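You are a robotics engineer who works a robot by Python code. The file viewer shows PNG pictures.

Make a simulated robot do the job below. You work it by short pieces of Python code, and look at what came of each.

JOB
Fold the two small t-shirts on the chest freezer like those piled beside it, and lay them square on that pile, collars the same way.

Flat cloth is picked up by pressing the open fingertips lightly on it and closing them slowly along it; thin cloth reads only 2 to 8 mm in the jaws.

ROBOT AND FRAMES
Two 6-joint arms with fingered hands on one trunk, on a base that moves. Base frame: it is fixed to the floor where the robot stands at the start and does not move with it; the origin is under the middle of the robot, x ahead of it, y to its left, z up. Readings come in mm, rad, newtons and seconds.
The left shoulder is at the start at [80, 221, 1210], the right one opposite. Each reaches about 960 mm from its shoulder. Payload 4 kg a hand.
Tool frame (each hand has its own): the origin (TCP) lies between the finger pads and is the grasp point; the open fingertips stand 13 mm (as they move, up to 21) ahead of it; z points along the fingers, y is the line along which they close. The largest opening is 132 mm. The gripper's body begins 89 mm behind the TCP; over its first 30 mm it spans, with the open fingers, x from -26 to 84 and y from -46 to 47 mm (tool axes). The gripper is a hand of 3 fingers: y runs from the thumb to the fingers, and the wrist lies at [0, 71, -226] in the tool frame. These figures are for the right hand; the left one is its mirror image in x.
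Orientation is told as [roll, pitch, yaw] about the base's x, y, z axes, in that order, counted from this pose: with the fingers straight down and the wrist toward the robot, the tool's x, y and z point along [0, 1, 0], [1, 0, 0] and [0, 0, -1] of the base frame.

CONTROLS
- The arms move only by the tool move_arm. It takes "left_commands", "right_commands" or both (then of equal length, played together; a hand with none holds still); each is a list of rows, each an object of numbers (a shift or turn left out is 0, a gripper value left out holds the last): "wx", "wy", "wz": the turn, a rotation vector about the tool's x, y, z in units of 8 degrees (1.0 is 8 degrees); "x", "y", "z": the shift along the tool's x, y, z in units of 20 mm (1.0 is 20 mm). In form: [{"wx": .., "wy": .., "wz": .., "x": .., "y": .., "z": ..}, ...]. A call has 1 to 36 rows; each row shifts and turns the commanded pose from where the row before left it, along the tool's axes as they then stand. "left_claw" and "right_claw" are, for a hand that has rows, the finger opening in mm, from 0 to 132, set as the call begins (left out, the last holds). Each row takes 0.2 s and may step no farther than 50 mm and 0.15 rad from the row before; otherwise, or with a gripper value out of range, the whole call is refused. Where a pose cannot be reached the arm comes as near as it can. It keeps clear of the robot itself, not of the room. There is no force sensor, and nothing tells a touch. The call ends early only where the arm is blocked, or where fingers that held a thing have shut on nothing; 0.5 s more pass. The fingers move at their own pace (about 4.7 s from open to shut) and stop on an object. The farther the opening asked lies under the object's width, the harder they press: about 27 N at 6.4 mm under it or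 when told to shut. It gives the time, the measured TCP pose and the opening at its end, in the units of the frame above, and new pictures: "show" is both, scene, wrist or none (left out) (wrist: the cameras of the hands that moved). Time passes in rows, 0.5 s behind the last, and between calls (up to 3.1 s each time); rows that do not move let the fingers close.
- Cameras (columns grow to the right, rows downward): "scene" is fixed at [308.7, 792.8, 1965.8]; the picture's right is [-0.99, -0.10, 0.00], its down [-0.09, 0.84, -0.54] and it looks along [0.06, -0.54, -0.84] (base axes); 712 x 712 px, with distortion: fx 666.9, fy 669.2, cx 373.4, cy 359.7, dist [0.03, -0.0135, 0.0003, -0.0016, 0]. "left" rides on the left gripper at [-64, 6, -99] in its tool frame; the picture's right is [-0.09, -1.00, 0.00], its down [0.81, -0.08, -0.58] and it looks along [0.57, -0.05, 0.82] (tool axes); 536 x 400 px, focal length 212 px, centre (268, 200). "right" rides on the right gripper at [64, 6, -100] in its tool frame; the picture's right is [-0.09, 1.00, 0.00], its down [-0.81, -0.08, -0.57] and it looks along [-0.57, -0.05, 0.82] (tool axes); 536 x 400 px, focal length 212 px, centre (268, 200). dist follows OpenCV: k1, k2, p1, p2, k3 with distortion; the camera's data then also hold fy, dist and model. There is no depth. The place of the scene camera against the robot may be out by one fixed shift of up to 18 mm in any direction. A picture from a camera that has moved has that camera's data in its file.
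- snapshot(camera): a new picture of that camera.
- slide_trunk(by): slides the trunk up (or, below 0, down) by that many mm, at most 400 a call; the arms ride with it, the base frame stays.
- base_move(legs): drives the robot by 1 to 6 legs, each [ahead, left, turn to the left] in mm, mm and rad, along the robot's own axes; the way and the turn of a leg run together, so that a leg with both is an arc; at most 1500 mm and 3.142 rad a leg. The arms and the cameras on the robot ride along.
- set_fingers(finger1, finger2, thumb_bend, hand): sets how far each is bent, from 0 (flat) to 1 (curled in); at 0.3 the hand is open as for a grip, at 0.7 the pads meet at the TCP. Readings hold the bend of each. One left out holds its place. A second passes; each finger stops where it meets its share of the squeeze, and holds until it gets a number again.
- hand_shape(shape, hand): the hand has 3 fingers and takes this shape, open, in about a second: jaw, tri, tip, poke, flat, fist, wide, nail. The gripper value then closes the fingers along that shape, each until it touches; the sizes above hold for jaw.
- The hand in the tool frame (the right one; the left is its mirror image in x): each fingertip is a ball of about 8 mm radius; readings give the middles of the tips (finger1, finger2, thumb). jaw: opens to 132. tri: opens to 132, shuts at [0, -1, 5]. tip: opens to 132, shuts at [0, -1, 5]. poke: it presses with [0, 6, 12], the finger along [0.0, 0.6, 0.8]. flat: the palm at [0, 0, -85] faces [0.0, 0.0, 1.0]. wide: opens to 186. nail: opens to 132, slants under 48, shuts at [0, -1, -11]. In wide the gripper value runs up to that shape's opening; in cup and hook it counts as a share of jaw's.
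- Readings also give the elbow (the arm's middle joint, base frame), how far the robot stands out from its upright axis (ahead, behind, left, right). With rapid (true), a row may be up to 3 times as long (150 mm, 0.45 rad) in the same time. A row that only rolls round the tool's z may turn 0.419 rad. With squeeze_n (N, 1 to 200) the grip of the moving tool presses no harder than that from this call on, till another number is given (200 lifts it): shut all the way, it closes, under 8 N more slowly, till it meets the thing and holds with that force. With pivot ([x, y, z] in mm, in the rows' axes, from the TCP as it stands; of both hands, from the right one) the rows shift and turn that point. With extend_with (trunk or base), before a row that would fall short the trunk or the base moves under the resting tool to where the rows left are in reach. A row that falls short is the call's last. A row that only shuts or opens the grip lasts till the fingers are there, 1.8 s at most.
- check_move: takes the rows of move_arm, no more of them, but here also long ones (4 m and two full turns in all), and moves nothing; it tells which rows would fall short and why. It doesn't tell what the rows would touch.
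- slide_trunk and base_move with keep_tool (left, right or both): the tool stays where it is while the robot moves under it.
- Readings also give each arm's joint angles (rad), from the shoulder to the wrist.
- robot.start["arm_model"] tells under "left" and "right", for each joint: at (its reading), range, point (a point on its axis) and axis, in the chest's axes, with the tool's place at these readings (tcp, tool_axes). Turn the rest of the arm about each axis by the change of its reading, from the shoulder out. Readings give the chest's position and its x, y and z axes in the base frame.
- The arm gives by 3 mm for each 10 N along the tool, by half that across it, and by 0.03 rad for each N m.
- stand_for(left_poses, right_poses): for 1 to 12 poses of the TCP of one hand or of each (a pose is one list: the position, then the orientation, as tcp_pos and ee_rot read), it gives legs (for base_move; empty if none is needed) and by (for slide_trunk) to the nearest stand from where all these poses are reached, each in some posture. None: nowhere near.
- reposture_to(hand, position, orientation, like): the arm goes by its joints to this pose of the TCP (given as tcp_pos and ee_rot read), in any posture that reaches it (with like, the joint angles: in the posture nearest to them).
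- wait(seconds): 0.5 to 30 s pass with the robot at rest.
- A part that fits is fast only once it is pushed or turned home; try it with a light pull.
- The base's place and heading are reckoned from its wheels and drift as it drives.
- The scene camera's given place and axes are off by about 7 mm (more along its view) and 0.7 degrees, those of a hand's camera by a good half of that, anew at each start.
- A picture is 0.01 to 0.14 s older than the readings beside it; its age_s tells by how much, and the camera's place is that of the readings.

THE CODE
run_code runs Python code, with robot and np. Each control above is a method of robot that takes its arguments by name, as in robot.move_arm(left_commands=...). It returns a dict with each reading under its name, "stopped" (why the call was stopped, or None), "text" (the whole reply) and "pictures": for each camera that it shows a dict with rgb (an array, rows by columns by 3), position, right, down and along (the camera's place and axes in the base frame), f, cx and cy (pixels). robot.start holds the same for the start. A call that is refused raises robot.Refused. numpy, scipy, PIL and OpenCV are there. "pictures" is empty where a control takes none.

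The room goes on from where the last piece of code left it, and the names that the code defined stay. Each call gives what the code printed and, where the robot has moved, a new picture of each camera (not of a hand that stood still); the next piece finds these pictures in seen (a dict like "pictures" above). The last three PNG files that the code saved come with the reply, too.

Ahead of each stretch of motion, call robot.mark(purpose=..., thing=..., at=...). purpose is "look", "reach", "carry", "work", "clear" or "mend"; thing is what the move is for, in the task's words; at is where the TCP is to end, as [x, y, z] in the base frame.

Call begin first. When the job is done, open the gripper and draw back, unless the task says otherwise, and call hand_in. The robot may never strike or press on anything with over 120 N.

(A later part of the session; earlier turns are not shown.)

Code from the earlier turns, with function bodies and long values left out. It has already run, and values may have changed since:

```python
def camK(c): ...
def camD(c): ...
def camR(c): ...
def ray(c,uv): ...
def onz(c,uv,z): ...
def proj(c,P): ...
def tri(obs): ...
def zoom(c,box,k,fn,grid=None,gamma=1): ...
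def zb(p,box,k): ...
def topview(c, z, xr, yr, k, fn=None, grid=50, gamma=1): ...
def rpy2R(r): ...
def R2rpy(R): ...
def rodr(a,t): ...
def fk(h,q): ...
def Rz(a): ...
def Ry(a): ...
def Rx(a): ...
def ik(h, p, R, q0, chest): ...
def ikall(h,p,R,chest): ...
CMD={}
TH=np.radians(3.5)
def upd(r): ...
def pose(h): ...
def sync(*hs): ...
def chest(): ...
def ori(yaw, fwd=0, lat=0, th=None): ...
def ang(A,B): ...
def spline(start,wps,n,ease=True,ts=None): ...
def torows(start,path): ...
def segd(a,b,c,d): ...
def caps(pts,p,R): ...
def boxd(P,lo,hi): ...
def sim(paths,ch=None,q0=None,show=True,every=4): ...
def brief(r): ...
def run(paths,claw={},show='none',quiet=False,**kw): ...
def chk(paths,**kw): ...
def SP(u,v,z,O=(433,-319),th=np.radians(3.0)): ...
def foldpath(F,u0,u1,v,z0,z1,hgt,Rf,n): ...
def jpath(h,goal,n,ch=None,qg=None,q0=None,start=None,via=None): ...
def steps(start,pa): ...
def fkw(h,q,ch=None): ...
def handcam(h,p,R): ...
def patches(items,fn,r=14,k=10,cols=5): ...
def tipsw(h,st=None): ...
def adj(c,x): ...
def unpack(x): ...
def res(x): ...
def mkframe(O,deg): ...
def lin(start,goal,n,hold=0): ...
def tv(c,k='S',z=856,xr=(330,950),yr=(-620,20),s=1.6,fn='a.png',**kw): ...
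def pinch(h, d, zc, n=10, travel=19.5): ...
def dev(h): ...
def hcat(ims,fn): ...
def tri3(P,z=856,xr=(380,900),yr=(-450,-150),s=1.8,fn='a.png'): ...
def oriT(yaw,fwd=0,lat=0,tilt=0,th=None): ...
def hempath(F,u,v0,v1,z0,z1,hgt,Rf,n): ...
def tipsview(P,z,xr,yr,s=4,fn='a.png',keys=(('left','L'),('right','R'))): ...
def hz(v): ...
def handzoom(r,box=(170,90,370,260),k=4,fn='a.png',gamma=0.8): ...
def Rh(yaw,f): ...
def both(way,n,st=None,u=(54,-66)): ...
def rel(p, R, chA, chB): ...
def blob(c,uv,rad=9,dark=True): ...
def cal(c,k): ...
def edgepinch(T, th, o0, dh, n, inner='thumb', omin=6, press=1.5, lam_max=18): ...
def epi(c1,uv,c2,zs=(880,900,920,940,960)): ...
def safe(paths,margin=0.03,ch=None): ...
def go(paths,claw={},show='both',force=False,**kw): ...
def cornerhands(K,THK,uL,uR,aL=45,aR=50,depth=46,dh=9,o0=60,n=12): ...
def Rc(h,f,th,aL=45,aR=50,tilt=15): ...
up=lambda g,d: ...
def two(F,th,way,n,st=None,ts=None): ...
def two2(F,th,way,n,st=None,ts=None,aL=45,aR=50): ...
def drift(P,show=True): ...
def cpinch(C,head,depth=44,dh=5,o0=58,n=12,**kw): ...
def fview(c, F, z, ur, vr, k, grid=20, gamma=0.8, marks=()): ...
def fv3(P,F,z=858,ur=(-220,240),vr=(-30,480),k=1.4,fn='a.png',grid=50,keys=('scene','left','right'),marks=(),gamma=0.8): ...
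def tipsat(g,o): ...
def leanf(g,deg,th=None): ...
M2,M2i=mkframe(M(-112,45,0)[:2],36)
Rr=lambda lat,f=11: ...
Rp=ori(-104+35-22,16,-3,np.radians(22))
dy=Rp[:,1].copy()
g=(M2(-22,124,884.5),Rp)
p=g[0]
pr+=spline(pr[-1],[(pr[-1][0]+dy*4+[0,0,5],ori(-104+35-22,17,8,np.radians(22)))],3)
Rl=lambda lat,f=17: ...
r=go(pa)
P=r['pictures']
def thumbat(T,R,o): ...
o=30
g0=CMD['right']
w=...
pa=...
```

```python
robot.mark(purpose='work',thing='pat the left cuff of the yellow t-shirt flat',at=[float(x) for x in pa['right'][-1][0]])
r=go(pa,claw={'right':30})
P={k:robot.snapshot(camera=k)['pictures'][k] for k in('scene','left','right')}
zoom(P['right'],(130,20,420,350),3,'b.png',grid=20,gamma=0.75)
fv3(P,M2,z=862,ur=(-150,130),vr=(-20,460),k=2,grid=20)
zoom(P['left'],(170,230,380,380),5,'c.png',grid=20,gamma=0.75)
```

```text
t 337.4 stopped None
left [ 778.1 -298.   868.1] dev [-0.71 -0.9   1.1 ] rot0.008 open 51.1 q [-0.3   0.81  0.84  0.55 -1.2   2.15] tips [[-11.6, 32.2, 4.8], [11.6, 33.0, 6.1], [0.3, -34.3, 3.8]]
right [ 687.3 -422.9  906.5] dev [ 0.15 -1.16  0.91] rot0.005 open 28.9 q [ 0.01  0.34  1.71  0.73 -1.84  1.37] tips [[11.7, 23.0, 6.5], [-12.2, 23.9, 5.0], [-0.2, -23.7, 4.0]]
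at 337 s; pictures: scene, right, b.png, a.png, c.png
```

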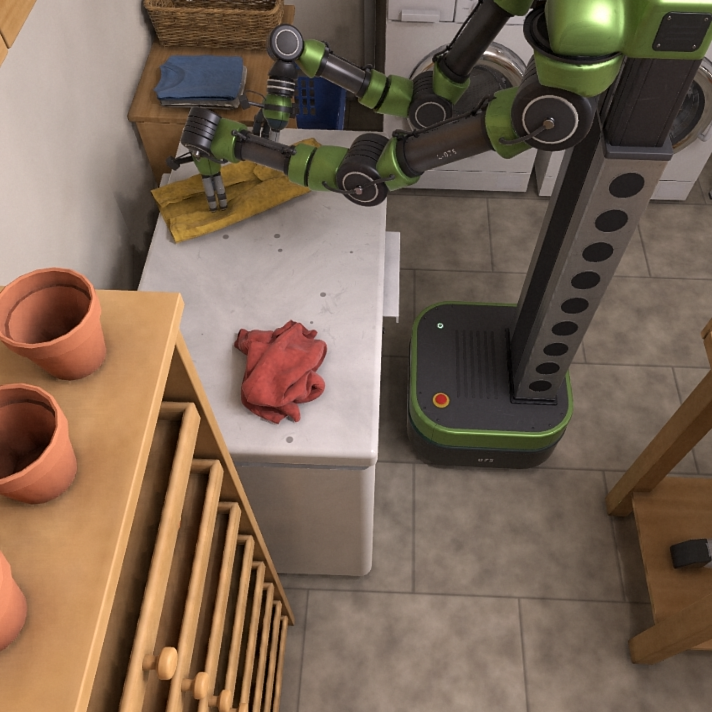

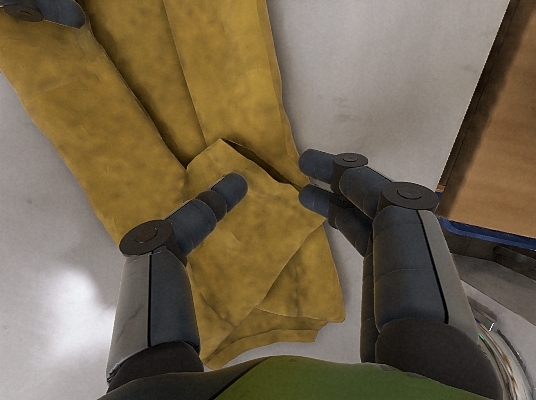

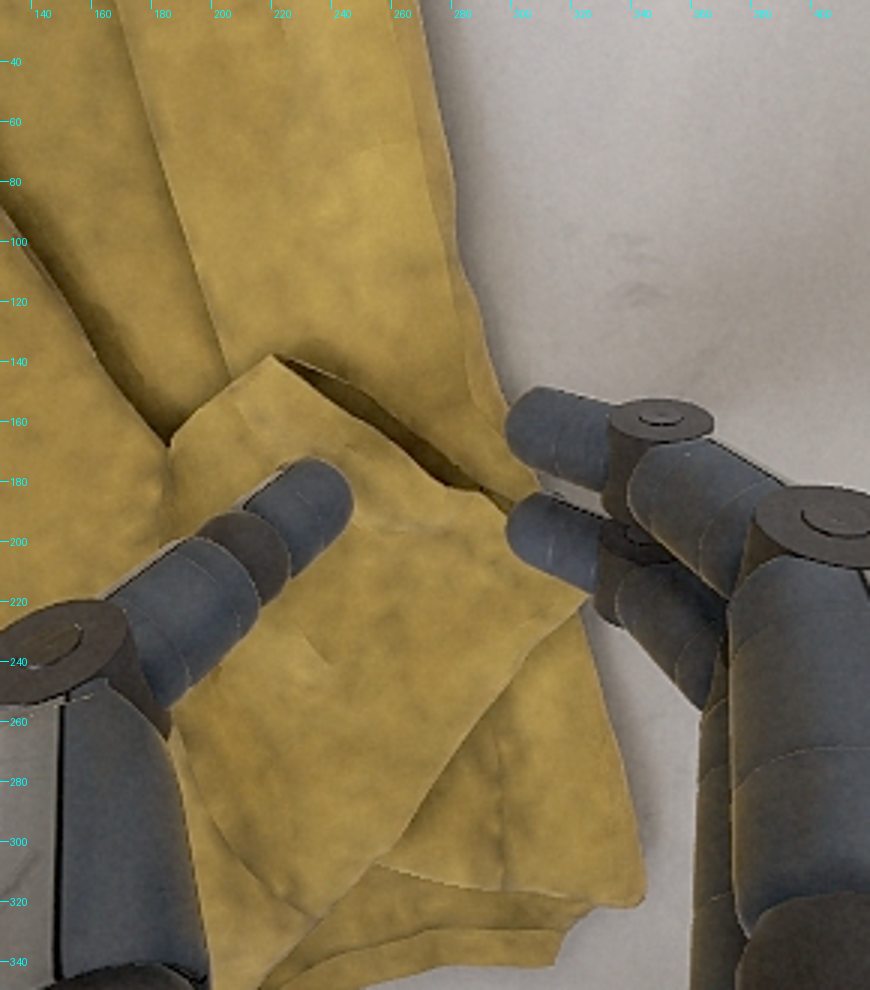

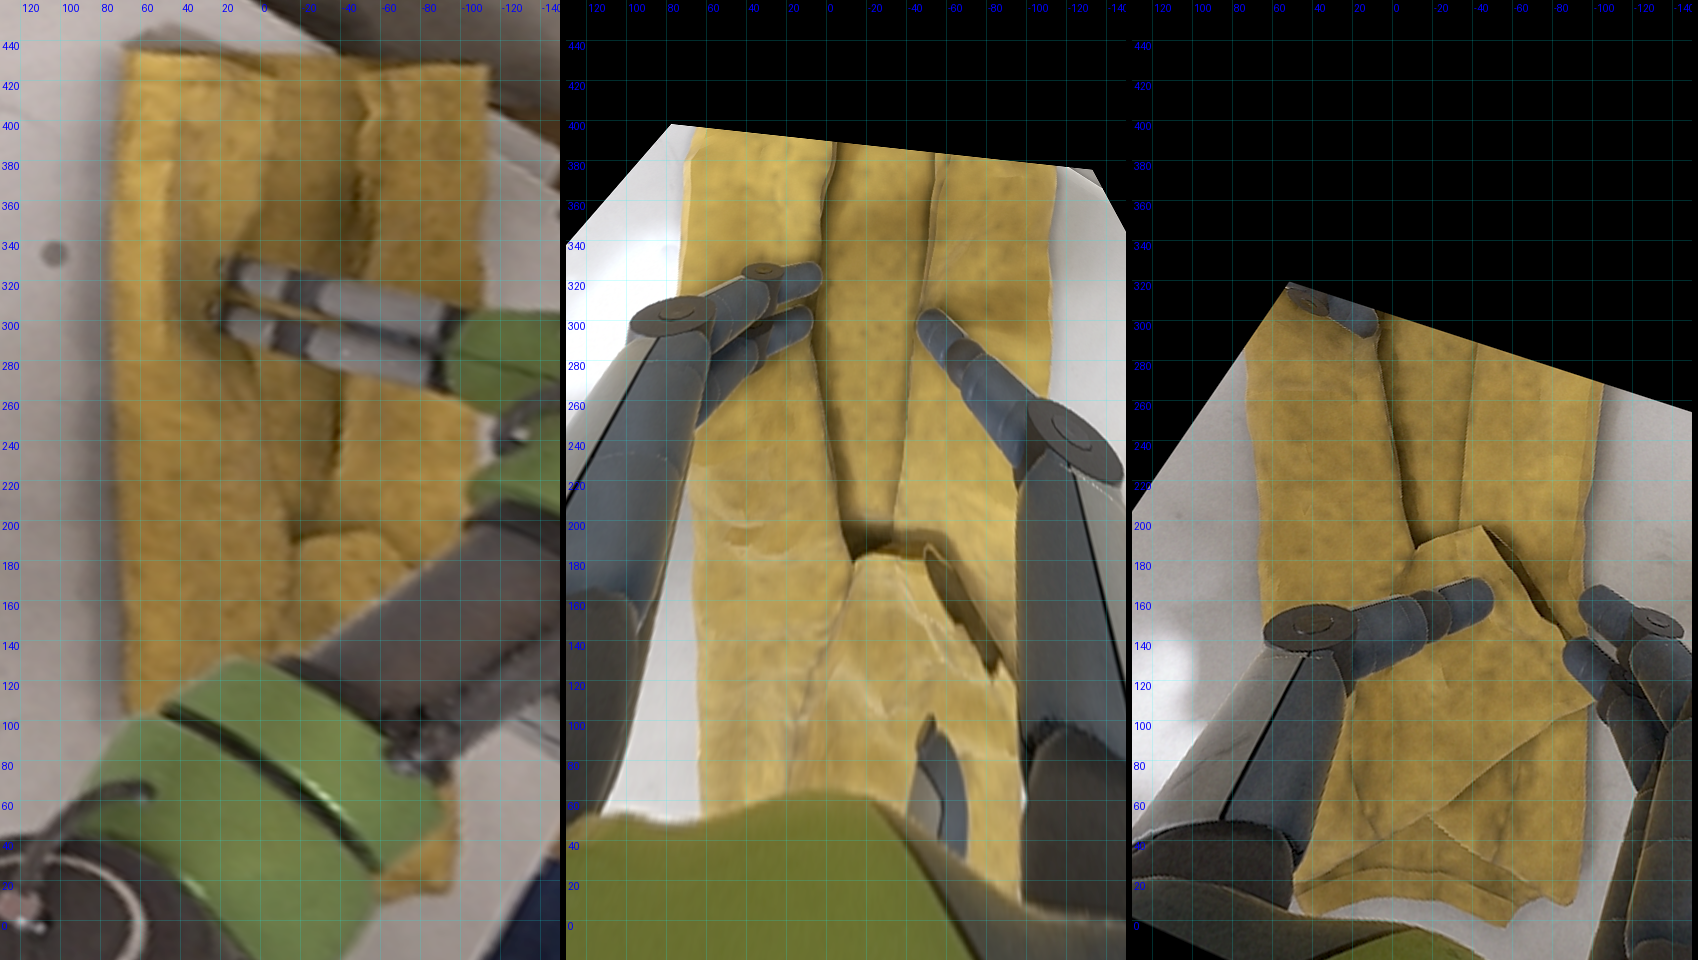

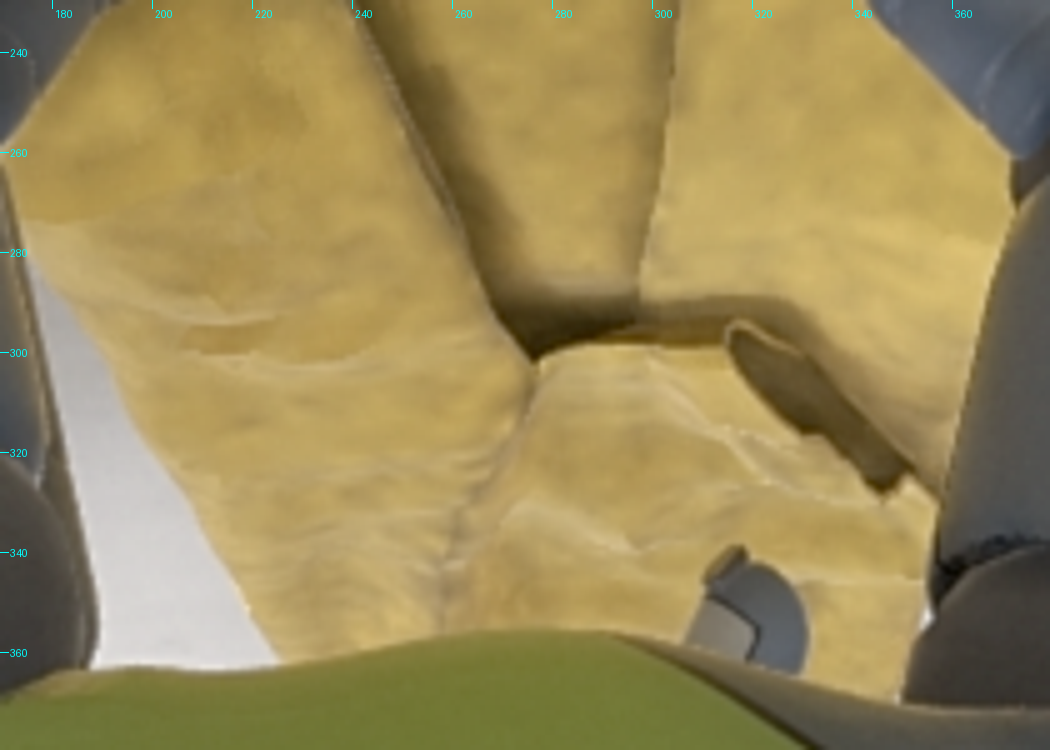

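```python
cen0=M2(-15,0,0);a0=np.radians(34.9);cen1=np.array([420,-325,0.]);a1=TH
def rigid(g,t):
    # move with the strip: turn about its middle while that goes straight
    m0=cen0+Rz(a0)@[215,0,0];m1=cen1+Rz(a1)@[215,0,0];Mz=Rz((a1-a0)*t)
    return (m0+(m1-m0)*t+Mz@(g[0]-m0),Mz@g[1])
gP=(M2(-22,92,869.5),ori(-78-10,7,0,np.radians(10)))
pa={'right':spline(CMD['right'],[up(gP,25),gP],8)}
q=sim(pa,every=7)
tt=[0.5*t+0.5*(0.5-0.5*np.cos(np.pi*t)) for t in np.arange(1,13)/12]
pb={'left':[rigid(CMD['left'],t) for t in tt],'right':[rigid(gP,t) for t in tt]}
q=sim(pb,q0=q,every=4)
robot.mark(purpose='reach',thing='yellow t-shirt, to slide it square',at=[float(x) for x in gP[0]])
r=go(pa,claw={'right':44})
```

```text
0 | r [ 673 -422  905] q[ 0.01  0.32  1.73  0.73 -1.85  1.41] e0 dq0.04 freezer105  self88 
 7 | r [ 608 -424  869] q[-0.    0.24  1.76  0.75 -1.9   1.67] e0 dq0.02 freezer81  self125 
 0 | l [ 777 -297  867] q[-0.3   0.82  0.81  0.56 -1.2   2.11] e0 dq0.03 freezer79 | r [ 602 -419  870] q[-0.02  0.22  1.79  0.74 -1.88  1.7 ] e0 dq0.03 freezer81  self125 
 4 | l [ 760 -299  867] q[-0.29  0.79  0.85  0.62 -1.32  1.96] e0 dq0.04 freezer79 | r [ 566 -387  870] q[-0.12  0.11  1.93  0.67 -1.73  1.93] e0 dq0.07 freezer81  self125 
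 8 | l [ 737 -303  867] q[-0.3   0.76  0.91  0.67 -1.48  1.8 ] e0 dq0.04 freezer79 | r [ 528 -345  870] q[-0.28  0.01  2.05  0.51 -1.56  2.22] e0 dq0.07 freezer81  self100 
11 | l [ 724 -306  867] q[-0.3   0.74  0.95  0.68 -1.55  1.73] e0 dq0.02 freezer79 | r [ 512 -325  870] q[-0.37 -0.02  2.08  0.41 -1.48  2.38] e0 dq0.04 freezer81  self82 
t 339.6 stopped None
left [ 777.9 -297.9  868.4] dev [-0.91 -0.8   1.4 ] rot0.008 open 50.0 q [-0.3   0.81  0.84  0.55 -1.2   2.15] tips [[-11.6, 32.2, 4.8], [11.6, 33.0, 6.1], [0.3, -34.3, 3.8]]
right [ 607.2 -424.7  870.8] dev [-0.46 -0.78  1.3 ] rot0.005 open 42.9 q [-0.01  0.24  1.77  0.75 -1.9   1.67] tips [[12.6, 29.8, 5.8], [-12.1, 29.9, 5.1], [-0.6, -31.9, 4.3]]
at 340 s; pictures: scene, right
```

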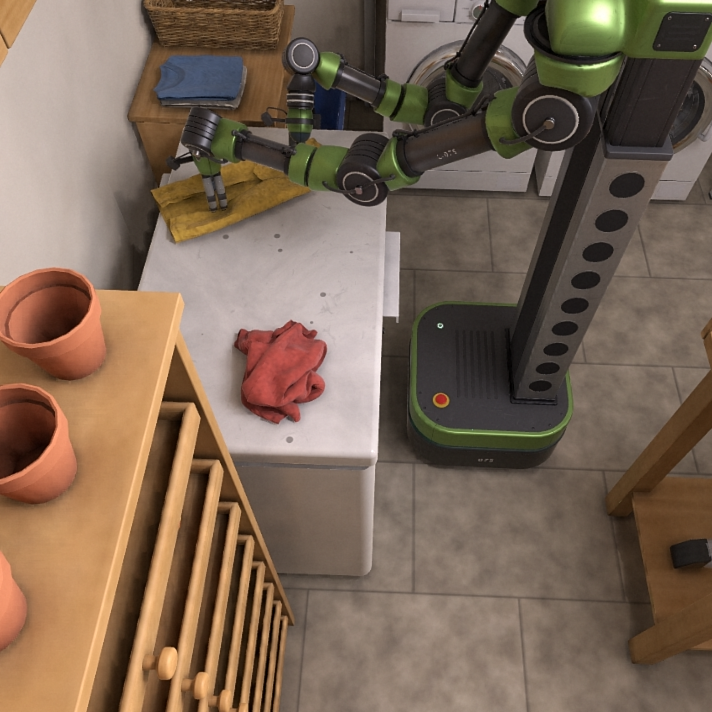

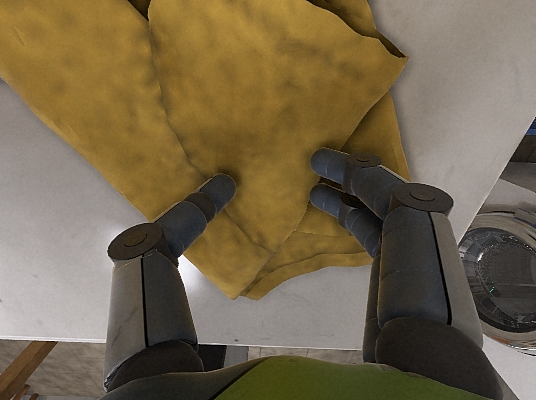

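```python
r=go({h:[up(CMD[h],-2.5)] for h in CMD},show='none')
pb={h:[rigid(CMD[h],t) for t in tt] for h in CMD}
print(safe(pb))
```

```text
t 340.3 stopped None
left [ 778.2 -298.3  867.4] dev [-0.61 -1.2   2.9 ] rot0.008 open 50.0 q [-0.29  0.81  0.83  0.55 -1.2   2.14] tips [[-11.6, 32.2, 4.8], [11.6, 33.0, 6.1], [0.3, -34.3, 3.8]]
right [ 606.8 -424.1  869.5] dev [-0.86 -0.18  2.5 ] rot0.005 open 45.1 q [-0.01  0.24  1.77  0.75 -1.9   1.67] tips [[12.3, 30.2, 5.1], [-12.1, 29.9, 5.1], [0.2, -30.8, 3.0]]
True
at 340 s; pictures: scene
```

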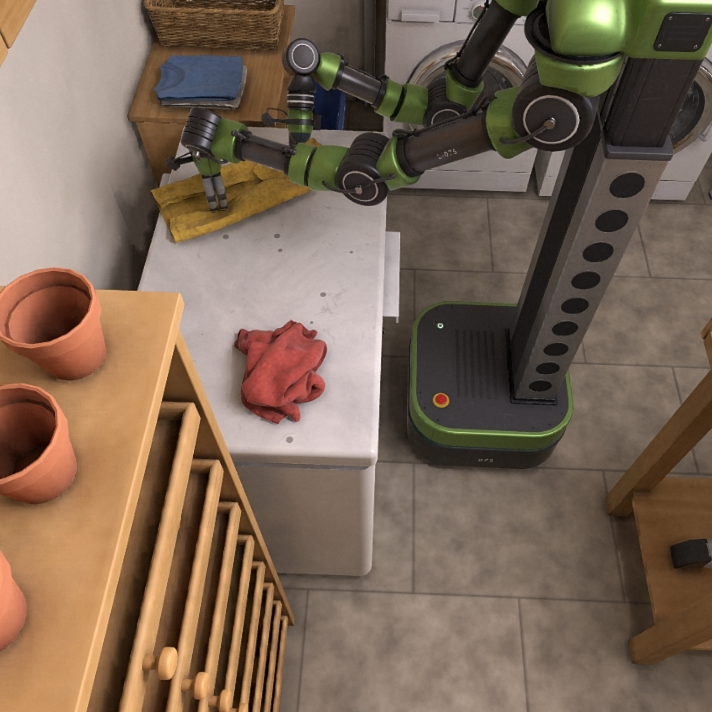

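```python
robot.mark(purpose='carry',thing='yellow t-shirt, slid square on the freezer',at=[float(x) for x in pb['left'][-1][0]])
r=go(pb)
P=r['pictures']
K,Ki=mkframe((420,-325),3.5)
fv3(P,K,z=860,ur=(-140,140),vr=(-40,480),k=1.9,grid=20);print(drift(P))
```

```text
t 343.3 stopped None
left [ 724.7 -305.8  867.4] dev [ 0.28 -0.28  2.9 ] rot0.008 open 50.7 q [-0.3   0.74  0.97  0.69 -1.56  1.73] tips [[-11.6, 32.2, 4.8], [11.6, 33.0, 6.1], [0.3, -34.3, 3.8]]
right [ 512.3 -325.3  869.8] dev [ 0.03 -0.7   2.8 ] rot0.006 open 43.3 q [-0.37 -0.02  2.09  0.41 -1.48  2.38] tips [[12.4, 29.9, 5.9], [-12.1, 29.9, 5.1], [-0.9, -31.3, 4.1]]
None
at 343 s; pictures: scene, right, left, a.png
```

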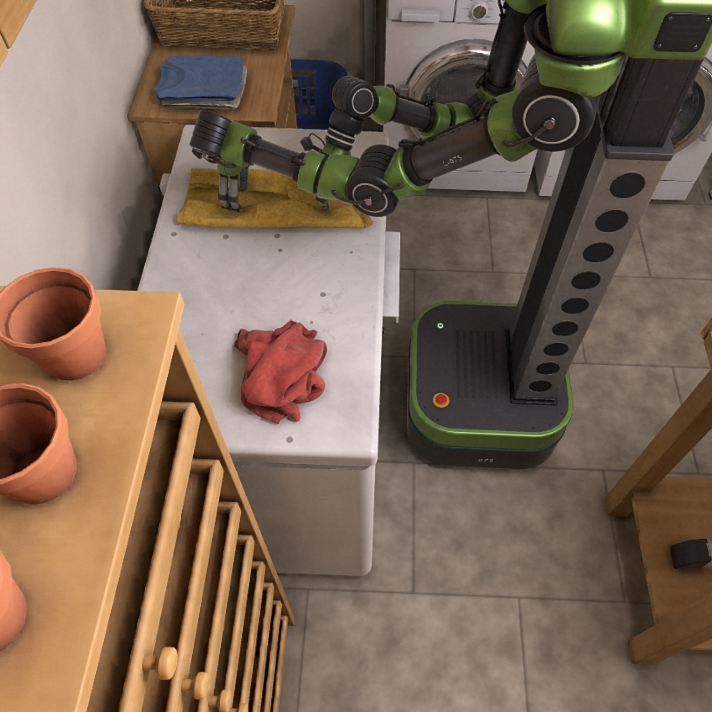

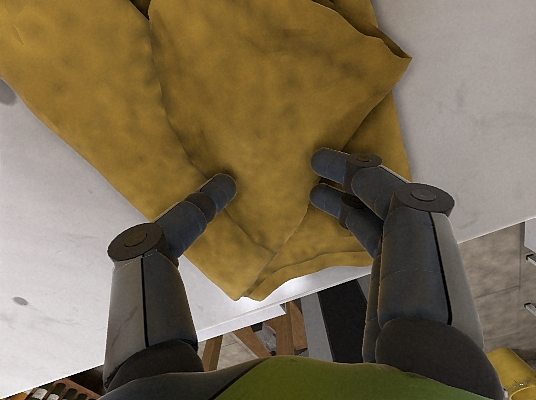

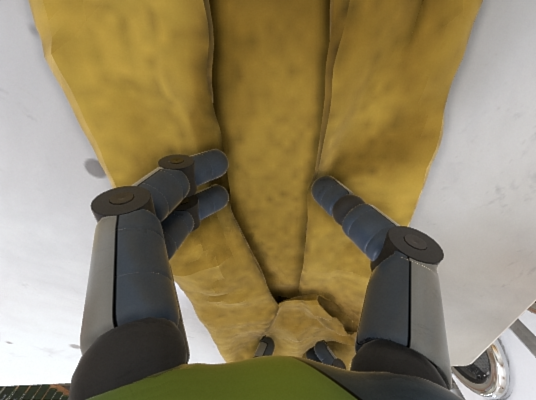

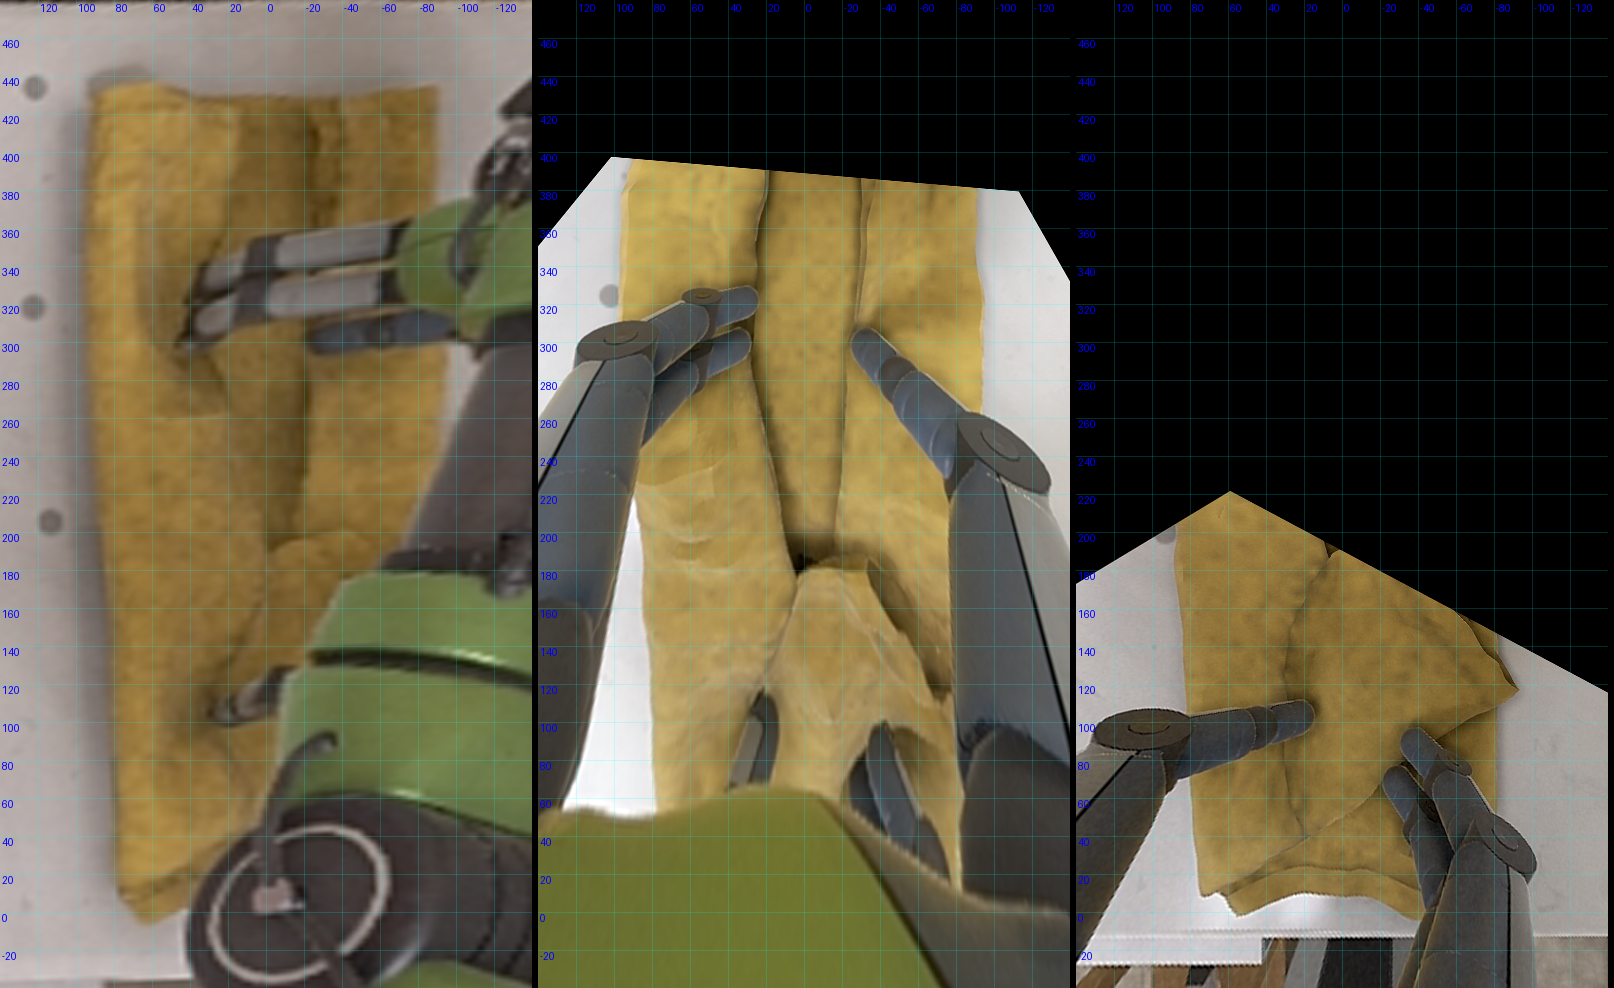

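```python
K0,_=mkframe(K(0,5,0)[:2],3.5)
CH=cornerhands(K0,TH,77,-78,aL=47,aR=49,depth=42,dh=7,o0=54,n=10)
gs={h:CH[h][0](54,32) for h in CH}
for h in CH: print(h,[np.r_[Ki(t),t[2]].round() for t in tipsat(CH[h][0](54,0),54)],Ki(CH[h][1][-1][0]),CH[h][1][-1][0][2])
pa={'left':spline(CMD['left'],[up(CMD['left'],35),(K(130,200,935),ori(100,6,-4)),(K(110,50,930),gs['left'][1]),gs['left']],20,ts=[0.15,0.45,0.8,1]),
    'right':spline(CMD['right'],[up(CMD['right'],35),(K(-70,60,925),ori(-118,4,4)),(K(-85,22,918),gs['right'][1]),gs['right']],20,ts=[0.15,0.45,0.8,1])}
q=sim(pa,every=3);chk(pa)
q=sim({h:CH[h][1] for h in CH},q0=q,every=9)
st={h:CH[h][1][-1] for h in CH}
def two3(F,th,way,n,st=None,ts=None):
    return {h:spline((st or CMD)[h],[(F(u0+s_*w,v,z),Rc(h,f,th,a,a,tl)) for u0,w,v,z,f,tl,a in way],n,ts=ts) for h,s_ in(('left',1),('right',-1))}
way=[(0,58,50,920,6,14,47),(0,58,110,995,10,14,46),(0,58,200,1035,6,14,42),(0,58,300,1010,0,14,38),(0,58,362,950,-8,14,34),(0,58,392,895,-14,14,32)]
pf=two3(K,TH,way,30,st=st)
q=sim(pf,q0=q,every=4)
```

```text
left [array([ 90., -22., 857.]), array([107.,  -4., 857.]), array([ 47.,  35., 865.])] [56.96 25.69] 864.128
right [array([-109.,   -2.,  857.]), array([-93., -20., 857.]), array([-48.,  35., 865.])] [-58.27  26.03] 864.128
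 0 | l [ 724 -306  872] q[-0.3   0.75  0.95  0.68 -1.56  1.73] e0 dq0.01 freezer84 | r [ 512 -325  875] q[-0.37 -0.01  2.09  0.41 -1.5   2.38] e0 dq0.02 freezer86  self80 
 3 | l [ 724 -306  899] q[-0.3   0.75  1.02  0.68 -1.62  1.78] e0 dq0.02 freezer111 | r [ 512 -325  902] q[-0.37  0.03  2.14  0.41 -1.58  2.42] e0 dq0.02 freezer113  self72 
 6 | l [ 678 -237  925] q[-0.19  0.52  1.49  0.72 -1.71  1.98] e0 dq0.19 freezer119 | r [ 501 -358  919] q[-0.25 -0.02  2.23  0.51 -1.63  2.43] e0 dq0.06 freezer131  self123 
 9 | l [ 590 -184  935] q[-0.1   0.24  1.94  0.71 -1.73  2.19] e0 dq0.11 freezer113 | r [ 479 -395  925] q[-0.12 -0.1   2.32  0.6  -1.65  2.43] e0 dq0.03 freezer136  self155 
12 | l [ 502 -199  933] q[-0.18 -0.    2.25  0.53 -1.61  2.52] e0 dq0.11 freezer144 | r [ 457 -406  922] q[-0.11 -0.18  2.39  0.55 -1.6   2.51] e0 dq0.03 freezer133  self131 
15 | l [ 451 -220  926] q[-0.31 -0.15  2.38  0.35 -1.5   2.75] e0 dq0.04 freezer137 | r [ 444 -408  915] q[-0.12 -0.24  2.42  0.5  -1.54  2.56] e0 dq0.01 freezer126  self108 
18 | l [ 429 -245  904] q[-0.43 -0.22  2.37  0.28 -1.4   2.81] e0 dq0.03 freezer115 | r [ 437 -402  901] q[-0.15 -0.28  2.41  0.48 -1.48  2.56] e0 dq0.02 freezer113  self77 
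19 | l [ 426 -251  898] q[-0.45 -0.23  2.36  0.26 -1.37  2.83] e0 dq0.03 freezer109 | r [ 436 -399  898] q[-0.16 -0.28  2.4   0.48 -1.47  2.56] e0 dq0.02 freezer109  self69 
every row is in reach
left fingertips at the last pose, as now bent (base frame): [[411.0, -220.0, 890.0], [394.0, -237.0, 890.0], [451.0, -275.0, 897.0]]
right fingertips at the last pose, as now bent (base frame): [[427.0, -430.0, 889.0], [408.0, -416.0, 890.0], [455.0, -375.0, 897.0]]
 0 | l [ 431 -256  864] q[-0.46 -0.27  2.27  0.28 -1.23  2.8 ] e0 dq0.14 freezer75 | r [ 440 -394  864] q[-0.17 -0.32  2.32  0.5  -1.34  2.5 ] e0 dq0.13 freezer75  self62 
 9 | l [ 442 -267  864] q[-0.43 -0.33  2.27  0.37 -1.03  2.72] e0 dq0.00 freezer72 | r [ 450 -382  864] q[-0.12 -0.38  2.3   0.65 -1.18  2.39] e0 dq0.00 freezer72  self56 
 0 | l [ 445 -266  873] q[-0.43 -0.32  2.28  0.36 -1.04  2.73] e0 dq0.02 freezer80 | r [ 452 -381  873] q[-0.13 -0.37  2.32  0.64 -1.19  2.41] e0 dq0.02 freezer80  self56 
 4 | l [ 466 -264  919] q[-0.43 -0.25  2.36  0.31 -1.14  2.74] e0 dq0.03 freezer125 | r [ 473 -380  919] q[-0.15 -0.31  2.4   0.55 -1.24  2.49] e0 dq0.02 freezer125  self54 
 8 | l [ 506 -262  977] q[-0.39 -0.09  2.39  0.31 -1.29  2.75] e0 dq0.05 freezer181 | r [ 513 -377  977] q[-0.14 -0.14  2.43  0.52 -1.37  2.57] e0 dq0.05 freezer181  self54 
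12 | l [ 573 -258 1024] q[-0.33  0.16  2.27  0.32 -1.43  2.79] e0 dq0.07 freezer131 | r [ 580 -373 1024] q[-0.13  0.13  2.32  0.5  -1.5   2.67] e0 dq0.08 freezer136  self53 
16 | l [ 657 -252 1030] q[-0.27  0.38  1.99  0.34 -1.43  2.81] e0 dq0.08 freezer107 | r [ 665 -368 1030] q[-0.11  0.36  2.03  0.47 -1.49  2.71] e0 dq0.09 freezer105  self52 
20 | l [ 732 -248 1000] q[-0.24  0.54  1.64  0.34 -1.33  2.81] e0 dq0.09 freezer123 | r [ 740 -364 1000] q[-0.1   0.52  1.68  0.44 -1.39  2.71] e0 dq0.09 freezer118  self50 
24 | l [ 780 -245  947] q[-0.22  0.67  1.28  0.34 -1.2   2.81] e0 dq0.09 freezer153 | r [ 787 -361  947] q[-0.1   0.64  1.33  0.42 -1.26  2.71] e0 dq0.08 freezer145  self49 
28 | l [ 804 -243  904] q[-0.21  0.79  0.96  0.36 -1.07  2.79] e0 dq0.07 freezer115 | r [ 811 -359  904] q[-0.1   0.75  1.02  0.43 -1.15  2.68] e0 dq0.07 freezer115  self48 
29 | l [ 808 -243  895] q[-0.21  0.81  0.89  0.37 -1.04  2.78] e0 dq0.07 freezer106 | r [ 815 -359  895] q[-0.1   0.77  0.96  0.43 -1.12  2.68] e0 dq0.06 freezer106  self48
at 343 s; pictures: scene
```

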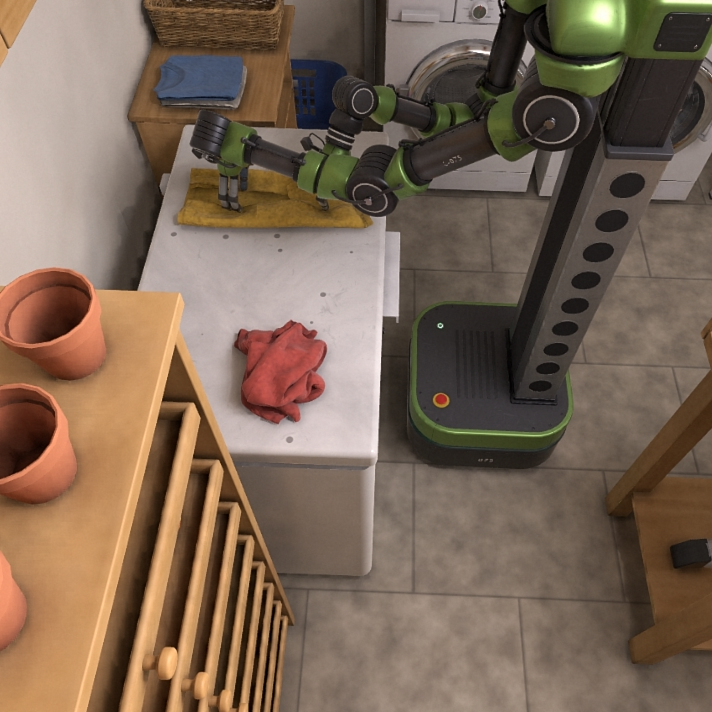

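```python
def corners2(F,th,cs,depth=42,dh=5.5,o0=54,n=10,press=0,z0=858.3):
    out={}
    for h,(u,v,a) in cs.items():
        sg=1 if h=='left' else -1;T=F(u-sg*depth*np.sin(np.radians(a)),v+depth*np.cos(np.radians(a)),z0+dh)
        out[h]=edgepinch(T,th-sg*np.radians(a),o0,dh,n,omin=7,press=press)
    return out
CH=corners2(K,TH,{'left':(77,5,47),'right':(-78,5,49)})
gs={h:CH[h][0](54,32) for h in CH}
pa={'left':spline(CMD['left'],[up(CMD['left'],35),(K(130,200,935),ori(100,6,-4)),(K(110,50,930),gs['left'][1]),gs['left']],20,ts=[0.15,0.45,0.8,1]),
    'right':spline(CMD['right'],[up(CMD['right'],35),(K(-70,60,925),ori(-118,4,4)),(K(-85,22,918),gs['right'][1]),gs['right']],20,ts=[0.15,0.45,0.8,1])}
robot.mark(purpose='reach',thing='shoulder corners of the yellow t-shirt',at=[float(x) for x in gs['left'][0]])
r=go({h:pa[h][:4] for h in pa},show='none',quiet=True)
r=go({h:pa[h][4:] for h in pa},claw={'left':54,'right':54})
P=r['pictures'];print(drift(P))
mk=list(tipsat(CH['left'][0](54,0),54))+list(tipsat(CH['right'][0](54,0),54))
fv3(P,K,z=858,ur=(-130,130),vr=(-50,200),k=3,grid=20,keys=('left','right'),marks=mk)
fview(cal(P['scene'],'S'),K,860,(-140,140),(-40,480),2,20).save('b.png')
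```

```text
t 349.0 stopped None
left [ 424.7 -252.2  897.9] dev [-0.14 -0.04  0.56] rot0.004 open 53.3 q [-0.47 -0.21  2.35  0.25 -1.4   2.85] tips [[-12.7, 34.8, 4.8], [11.6, 35.0, 5.6], [0.2, -36.2, 3.7]]
right [ 433.3 -397.8  898. ] dev [-0.27 -0.23  0.66] rot0.002 open 52.9 q [-0.18 -0.27  2.4   0.46 -1.49  2.58] tips [[11.4, 33.7, 5.8], [-12.5, 35.6, 4.5], [-0.1, -36.0, 3.7]]
right 4 [ 1.32 -1.28]
[ 1.32 -1.28  0.  ]
at 349 s; pictures: scene, right, left, a.png, b.png
```

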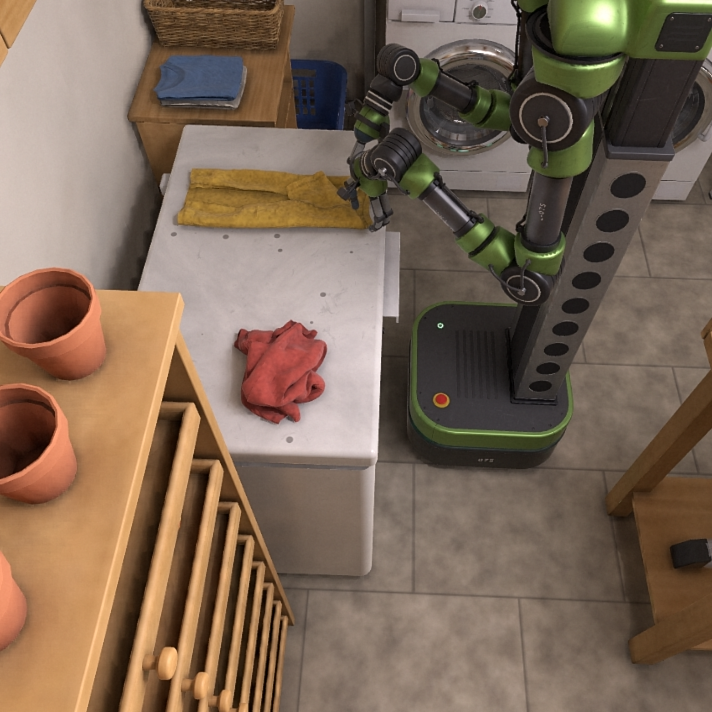

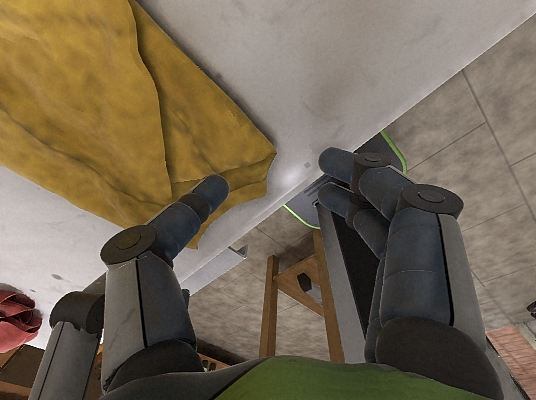

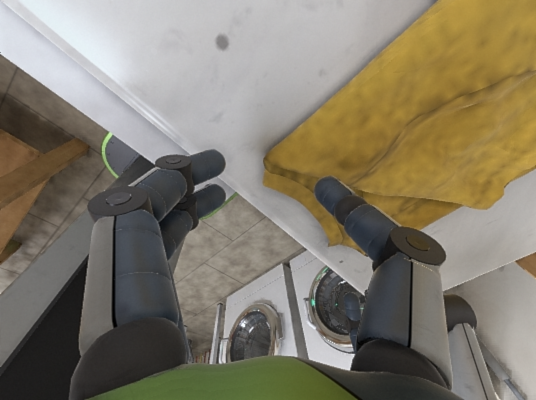

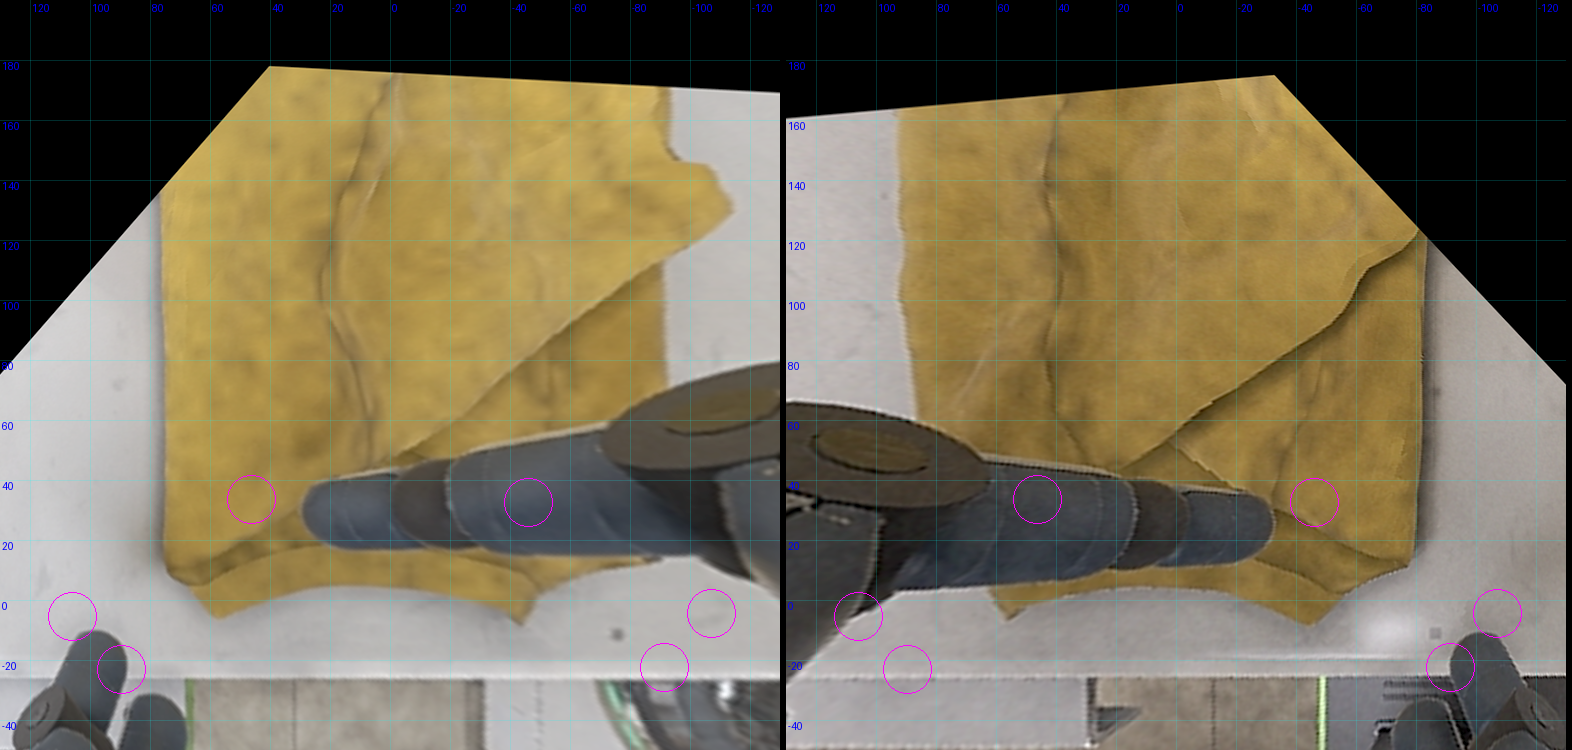

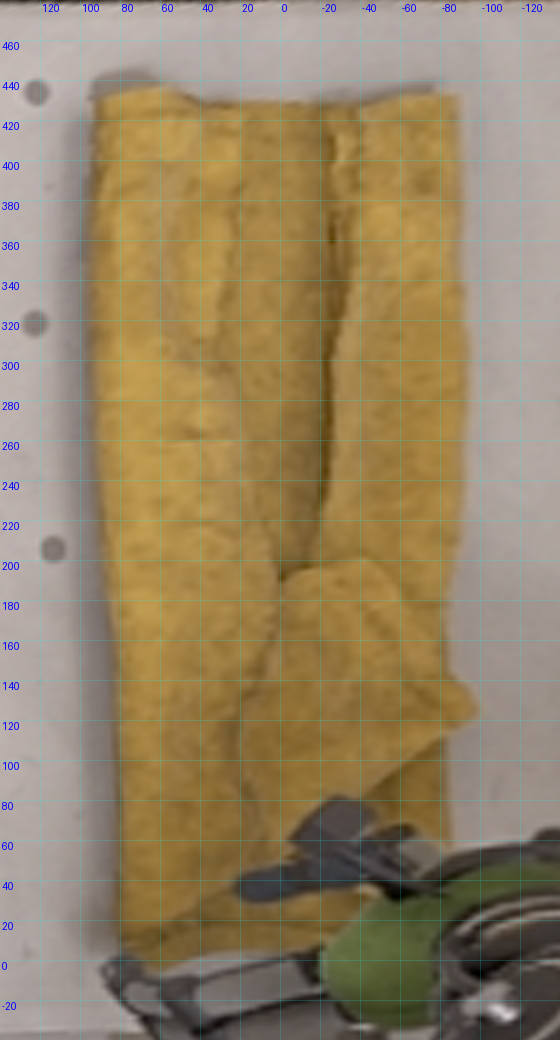

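```python
CH=corners2(K,TH,{'left':(77,12,47),'right':(-80,13,49)},depth=43)
pa={h:spline(CMD[h],[CH[h][0](54,0.5)],5) for h in CH}
chk({h:pa[h]+CH[h][1] for h in CH})
r=go(pa,show='none')
r=go({h:CH[h][1]+[CH[h][1][-1]] for h in CH},claw={'left':0,'right':0},show='none')
print({h:Ki(CMD[h][0]) for h in CH})
pf=two3(K,TH,[(-1,58,42,900,3,14,47)],5)
robot.mark(purpose='work',thing='fold the yellow t-shirt in half',at=[float(x) for x in K(58,392,895)])
r=go(pf)
handzoom(r,(130,60,430,320),2.8,'b.png',gamma=0.75)
```

```text
every row is in reach
left fingertips at the last pose, as now bent (base frame): [[434.0, -237.0, 852.0], [418.0, -254.0, 852.0], [476.0, -293.0, 870.0]]
right fingertips at the last pose, as now bent (base frame): [[446.0, -413.0, 852.0], [426.0, -399.0, 853.0], [478.0, -352.0, 870.0]]
t 350.6 stopped None
left [ 432.4 -252.2  867. ] dev [-0.15  0.22  1.16] rot0.004 open 53.3 q [-0.46 -0.23  2.27  0.26 -1.31  2.81] tips [[-12.7, 34.8, 4.8], [11.8, 34.5, 4.8], [0.2, -36.2, 3.7]]
right [ 441.3 -398.3  867.5] dev [-0.99 -0.01  1.66] rot0.003 open 53.3 q [-0.17 -0.29  2.32  0.47 -1.4   2.53] tips [[11.2, 33.6, 4.4], [-12.5, 35.6, 4.5], [-0.1, -36.0, 3.7]]
t 353.4 stopped None
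left [ 449.1 -268.4  866.7] dev [-0.18 -0.11  1.46] rot0.003 open 0.0 q [-0.44 -0.27  2.25  0.33 -1.11  2.76] tips [[-11.4, 5.3, 7.1], [12.0, 6.7, 6.9], [0.0, -10.6, 6.7]]
right [ 455.4 -380.4  867.1] dev [-0.93 -0.41  1.86] rot0.003 open 0.0 q [-0.15 -0.33  2.3   0.58 -1.24  2.45] tips [[12.1, 6.8, 6.7], [-11.5, 4.0, 7.2], [0.0, -9.7, 5.3]]
{'left': array([54.82, 32.69]), 'right': array([-57.11,  32.9 ])}
t 355.1 stopped None
left [ 458.2 -265.8  900.1] dev [-0.24 -0.26  0.1 ] rot0.006 open 0.0 q [-0.43 -0.26  2.33  0.33 -1.14  2.75] tips [[-12.2, 5.3, 5.9], [12.0, 2.0, 5.7], [-0.9, -8.2, 4.8]]
right [ 465.  -381.5  900.6] dev [-0.52 -0.17  0.6 ] rot0.002 open 0.0 q [-0.15 -0.32  2.38  0.56 -1.24  2.49] tips [[11.9, 5.7, 6.6], [-11.3, 3.1, 6.3], [-0.3, -7.6, 5.7]]
at 355 s; pictures: scene, right, left, b.png
```

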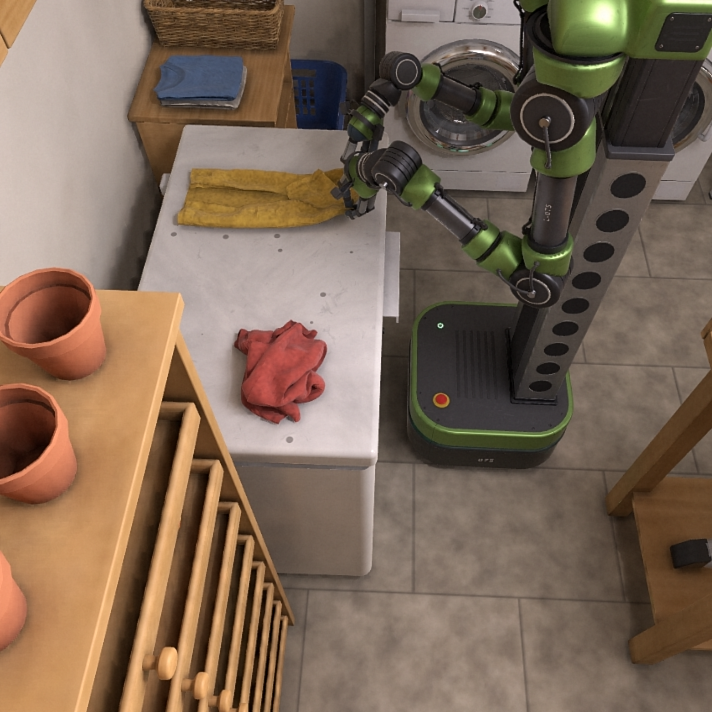

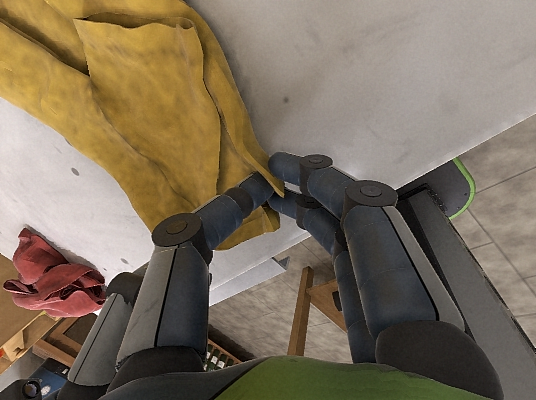

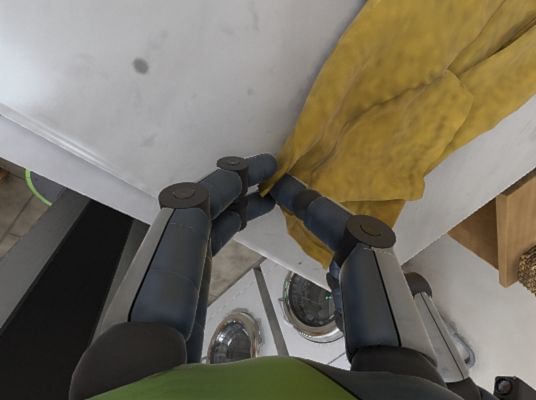

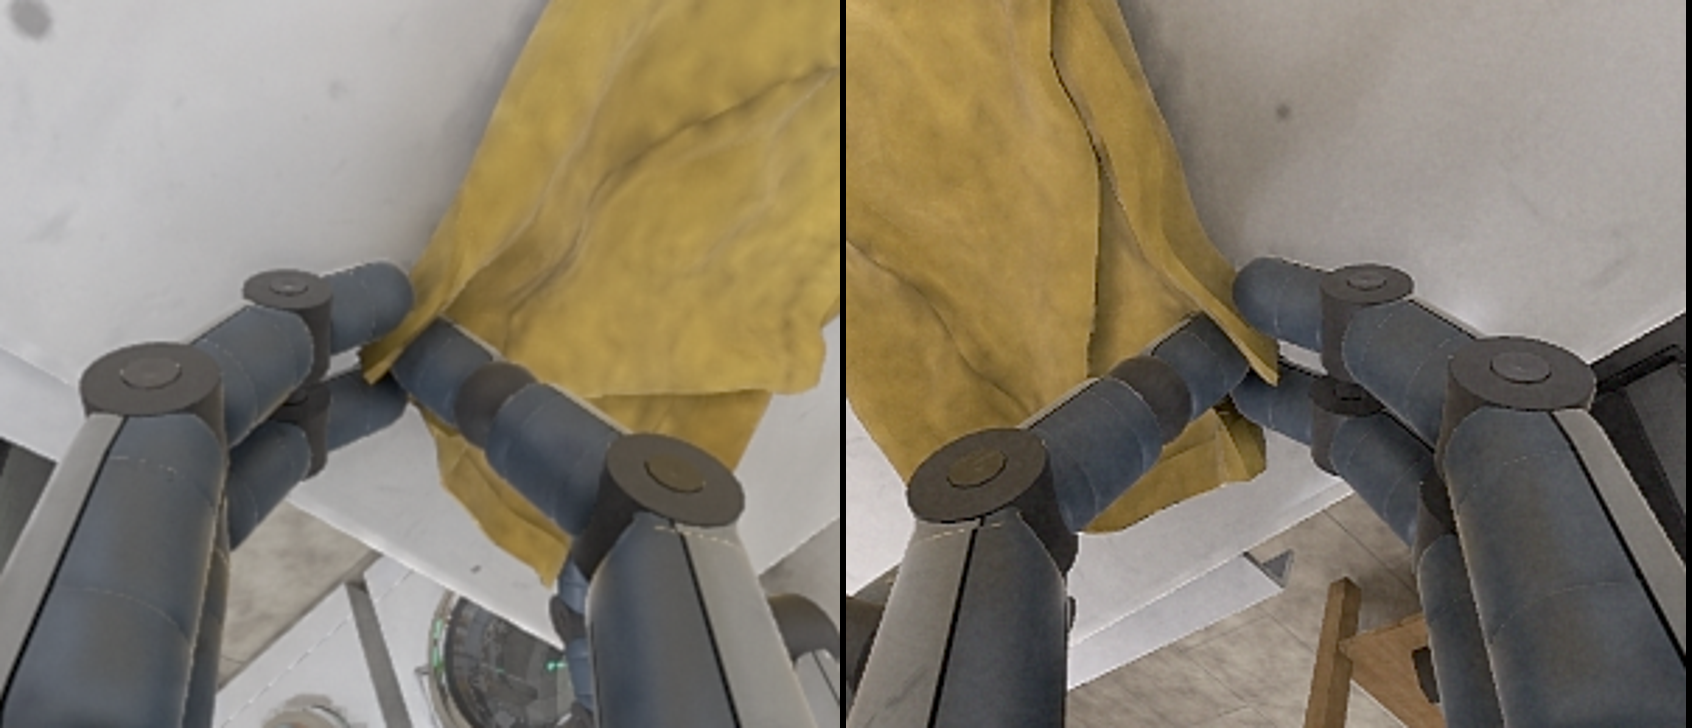

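```python
way=[(-1,58,75,960,8,14,47),(-1,58,135,1010,10,14,46),(0,58,205,1030,6,14,42),(0,58,255,1024,3,14,40)]
pf=two3(K,TH,way,14)
r=go(pf)
P=r['pictures']
zoom(P['scene'],(160,90,400,250),5,'a.png',grid=20,gamma=0.75)
```

```text
t 358.4 stopped None
left [ 671.  -251.4 1024.3] dev [0.02 0.14 0.3 ] rot0.003 open 0.0 q [-0.27  0.4   1.95  0.34 -1.41  2.81] tips [[-12.2, 5.3, 5.9], [12.0, 2.0, 5.7], [-0.9, -8.2, 4.8]]
right [ 677.2 -367.5 1025.4] dev [-0.87 -0.18  1.4 ] rot0.005 open 0.0 q [-0.11  0.38  1.99  0.46 -1.48  2.71] tips [[11.9, 5.7, 6.6], [-11.3, 3.1, 6.3], [-0.3, -7.6, 5.7]]
at 358 s; pictures: scene, right, left, a.png
```

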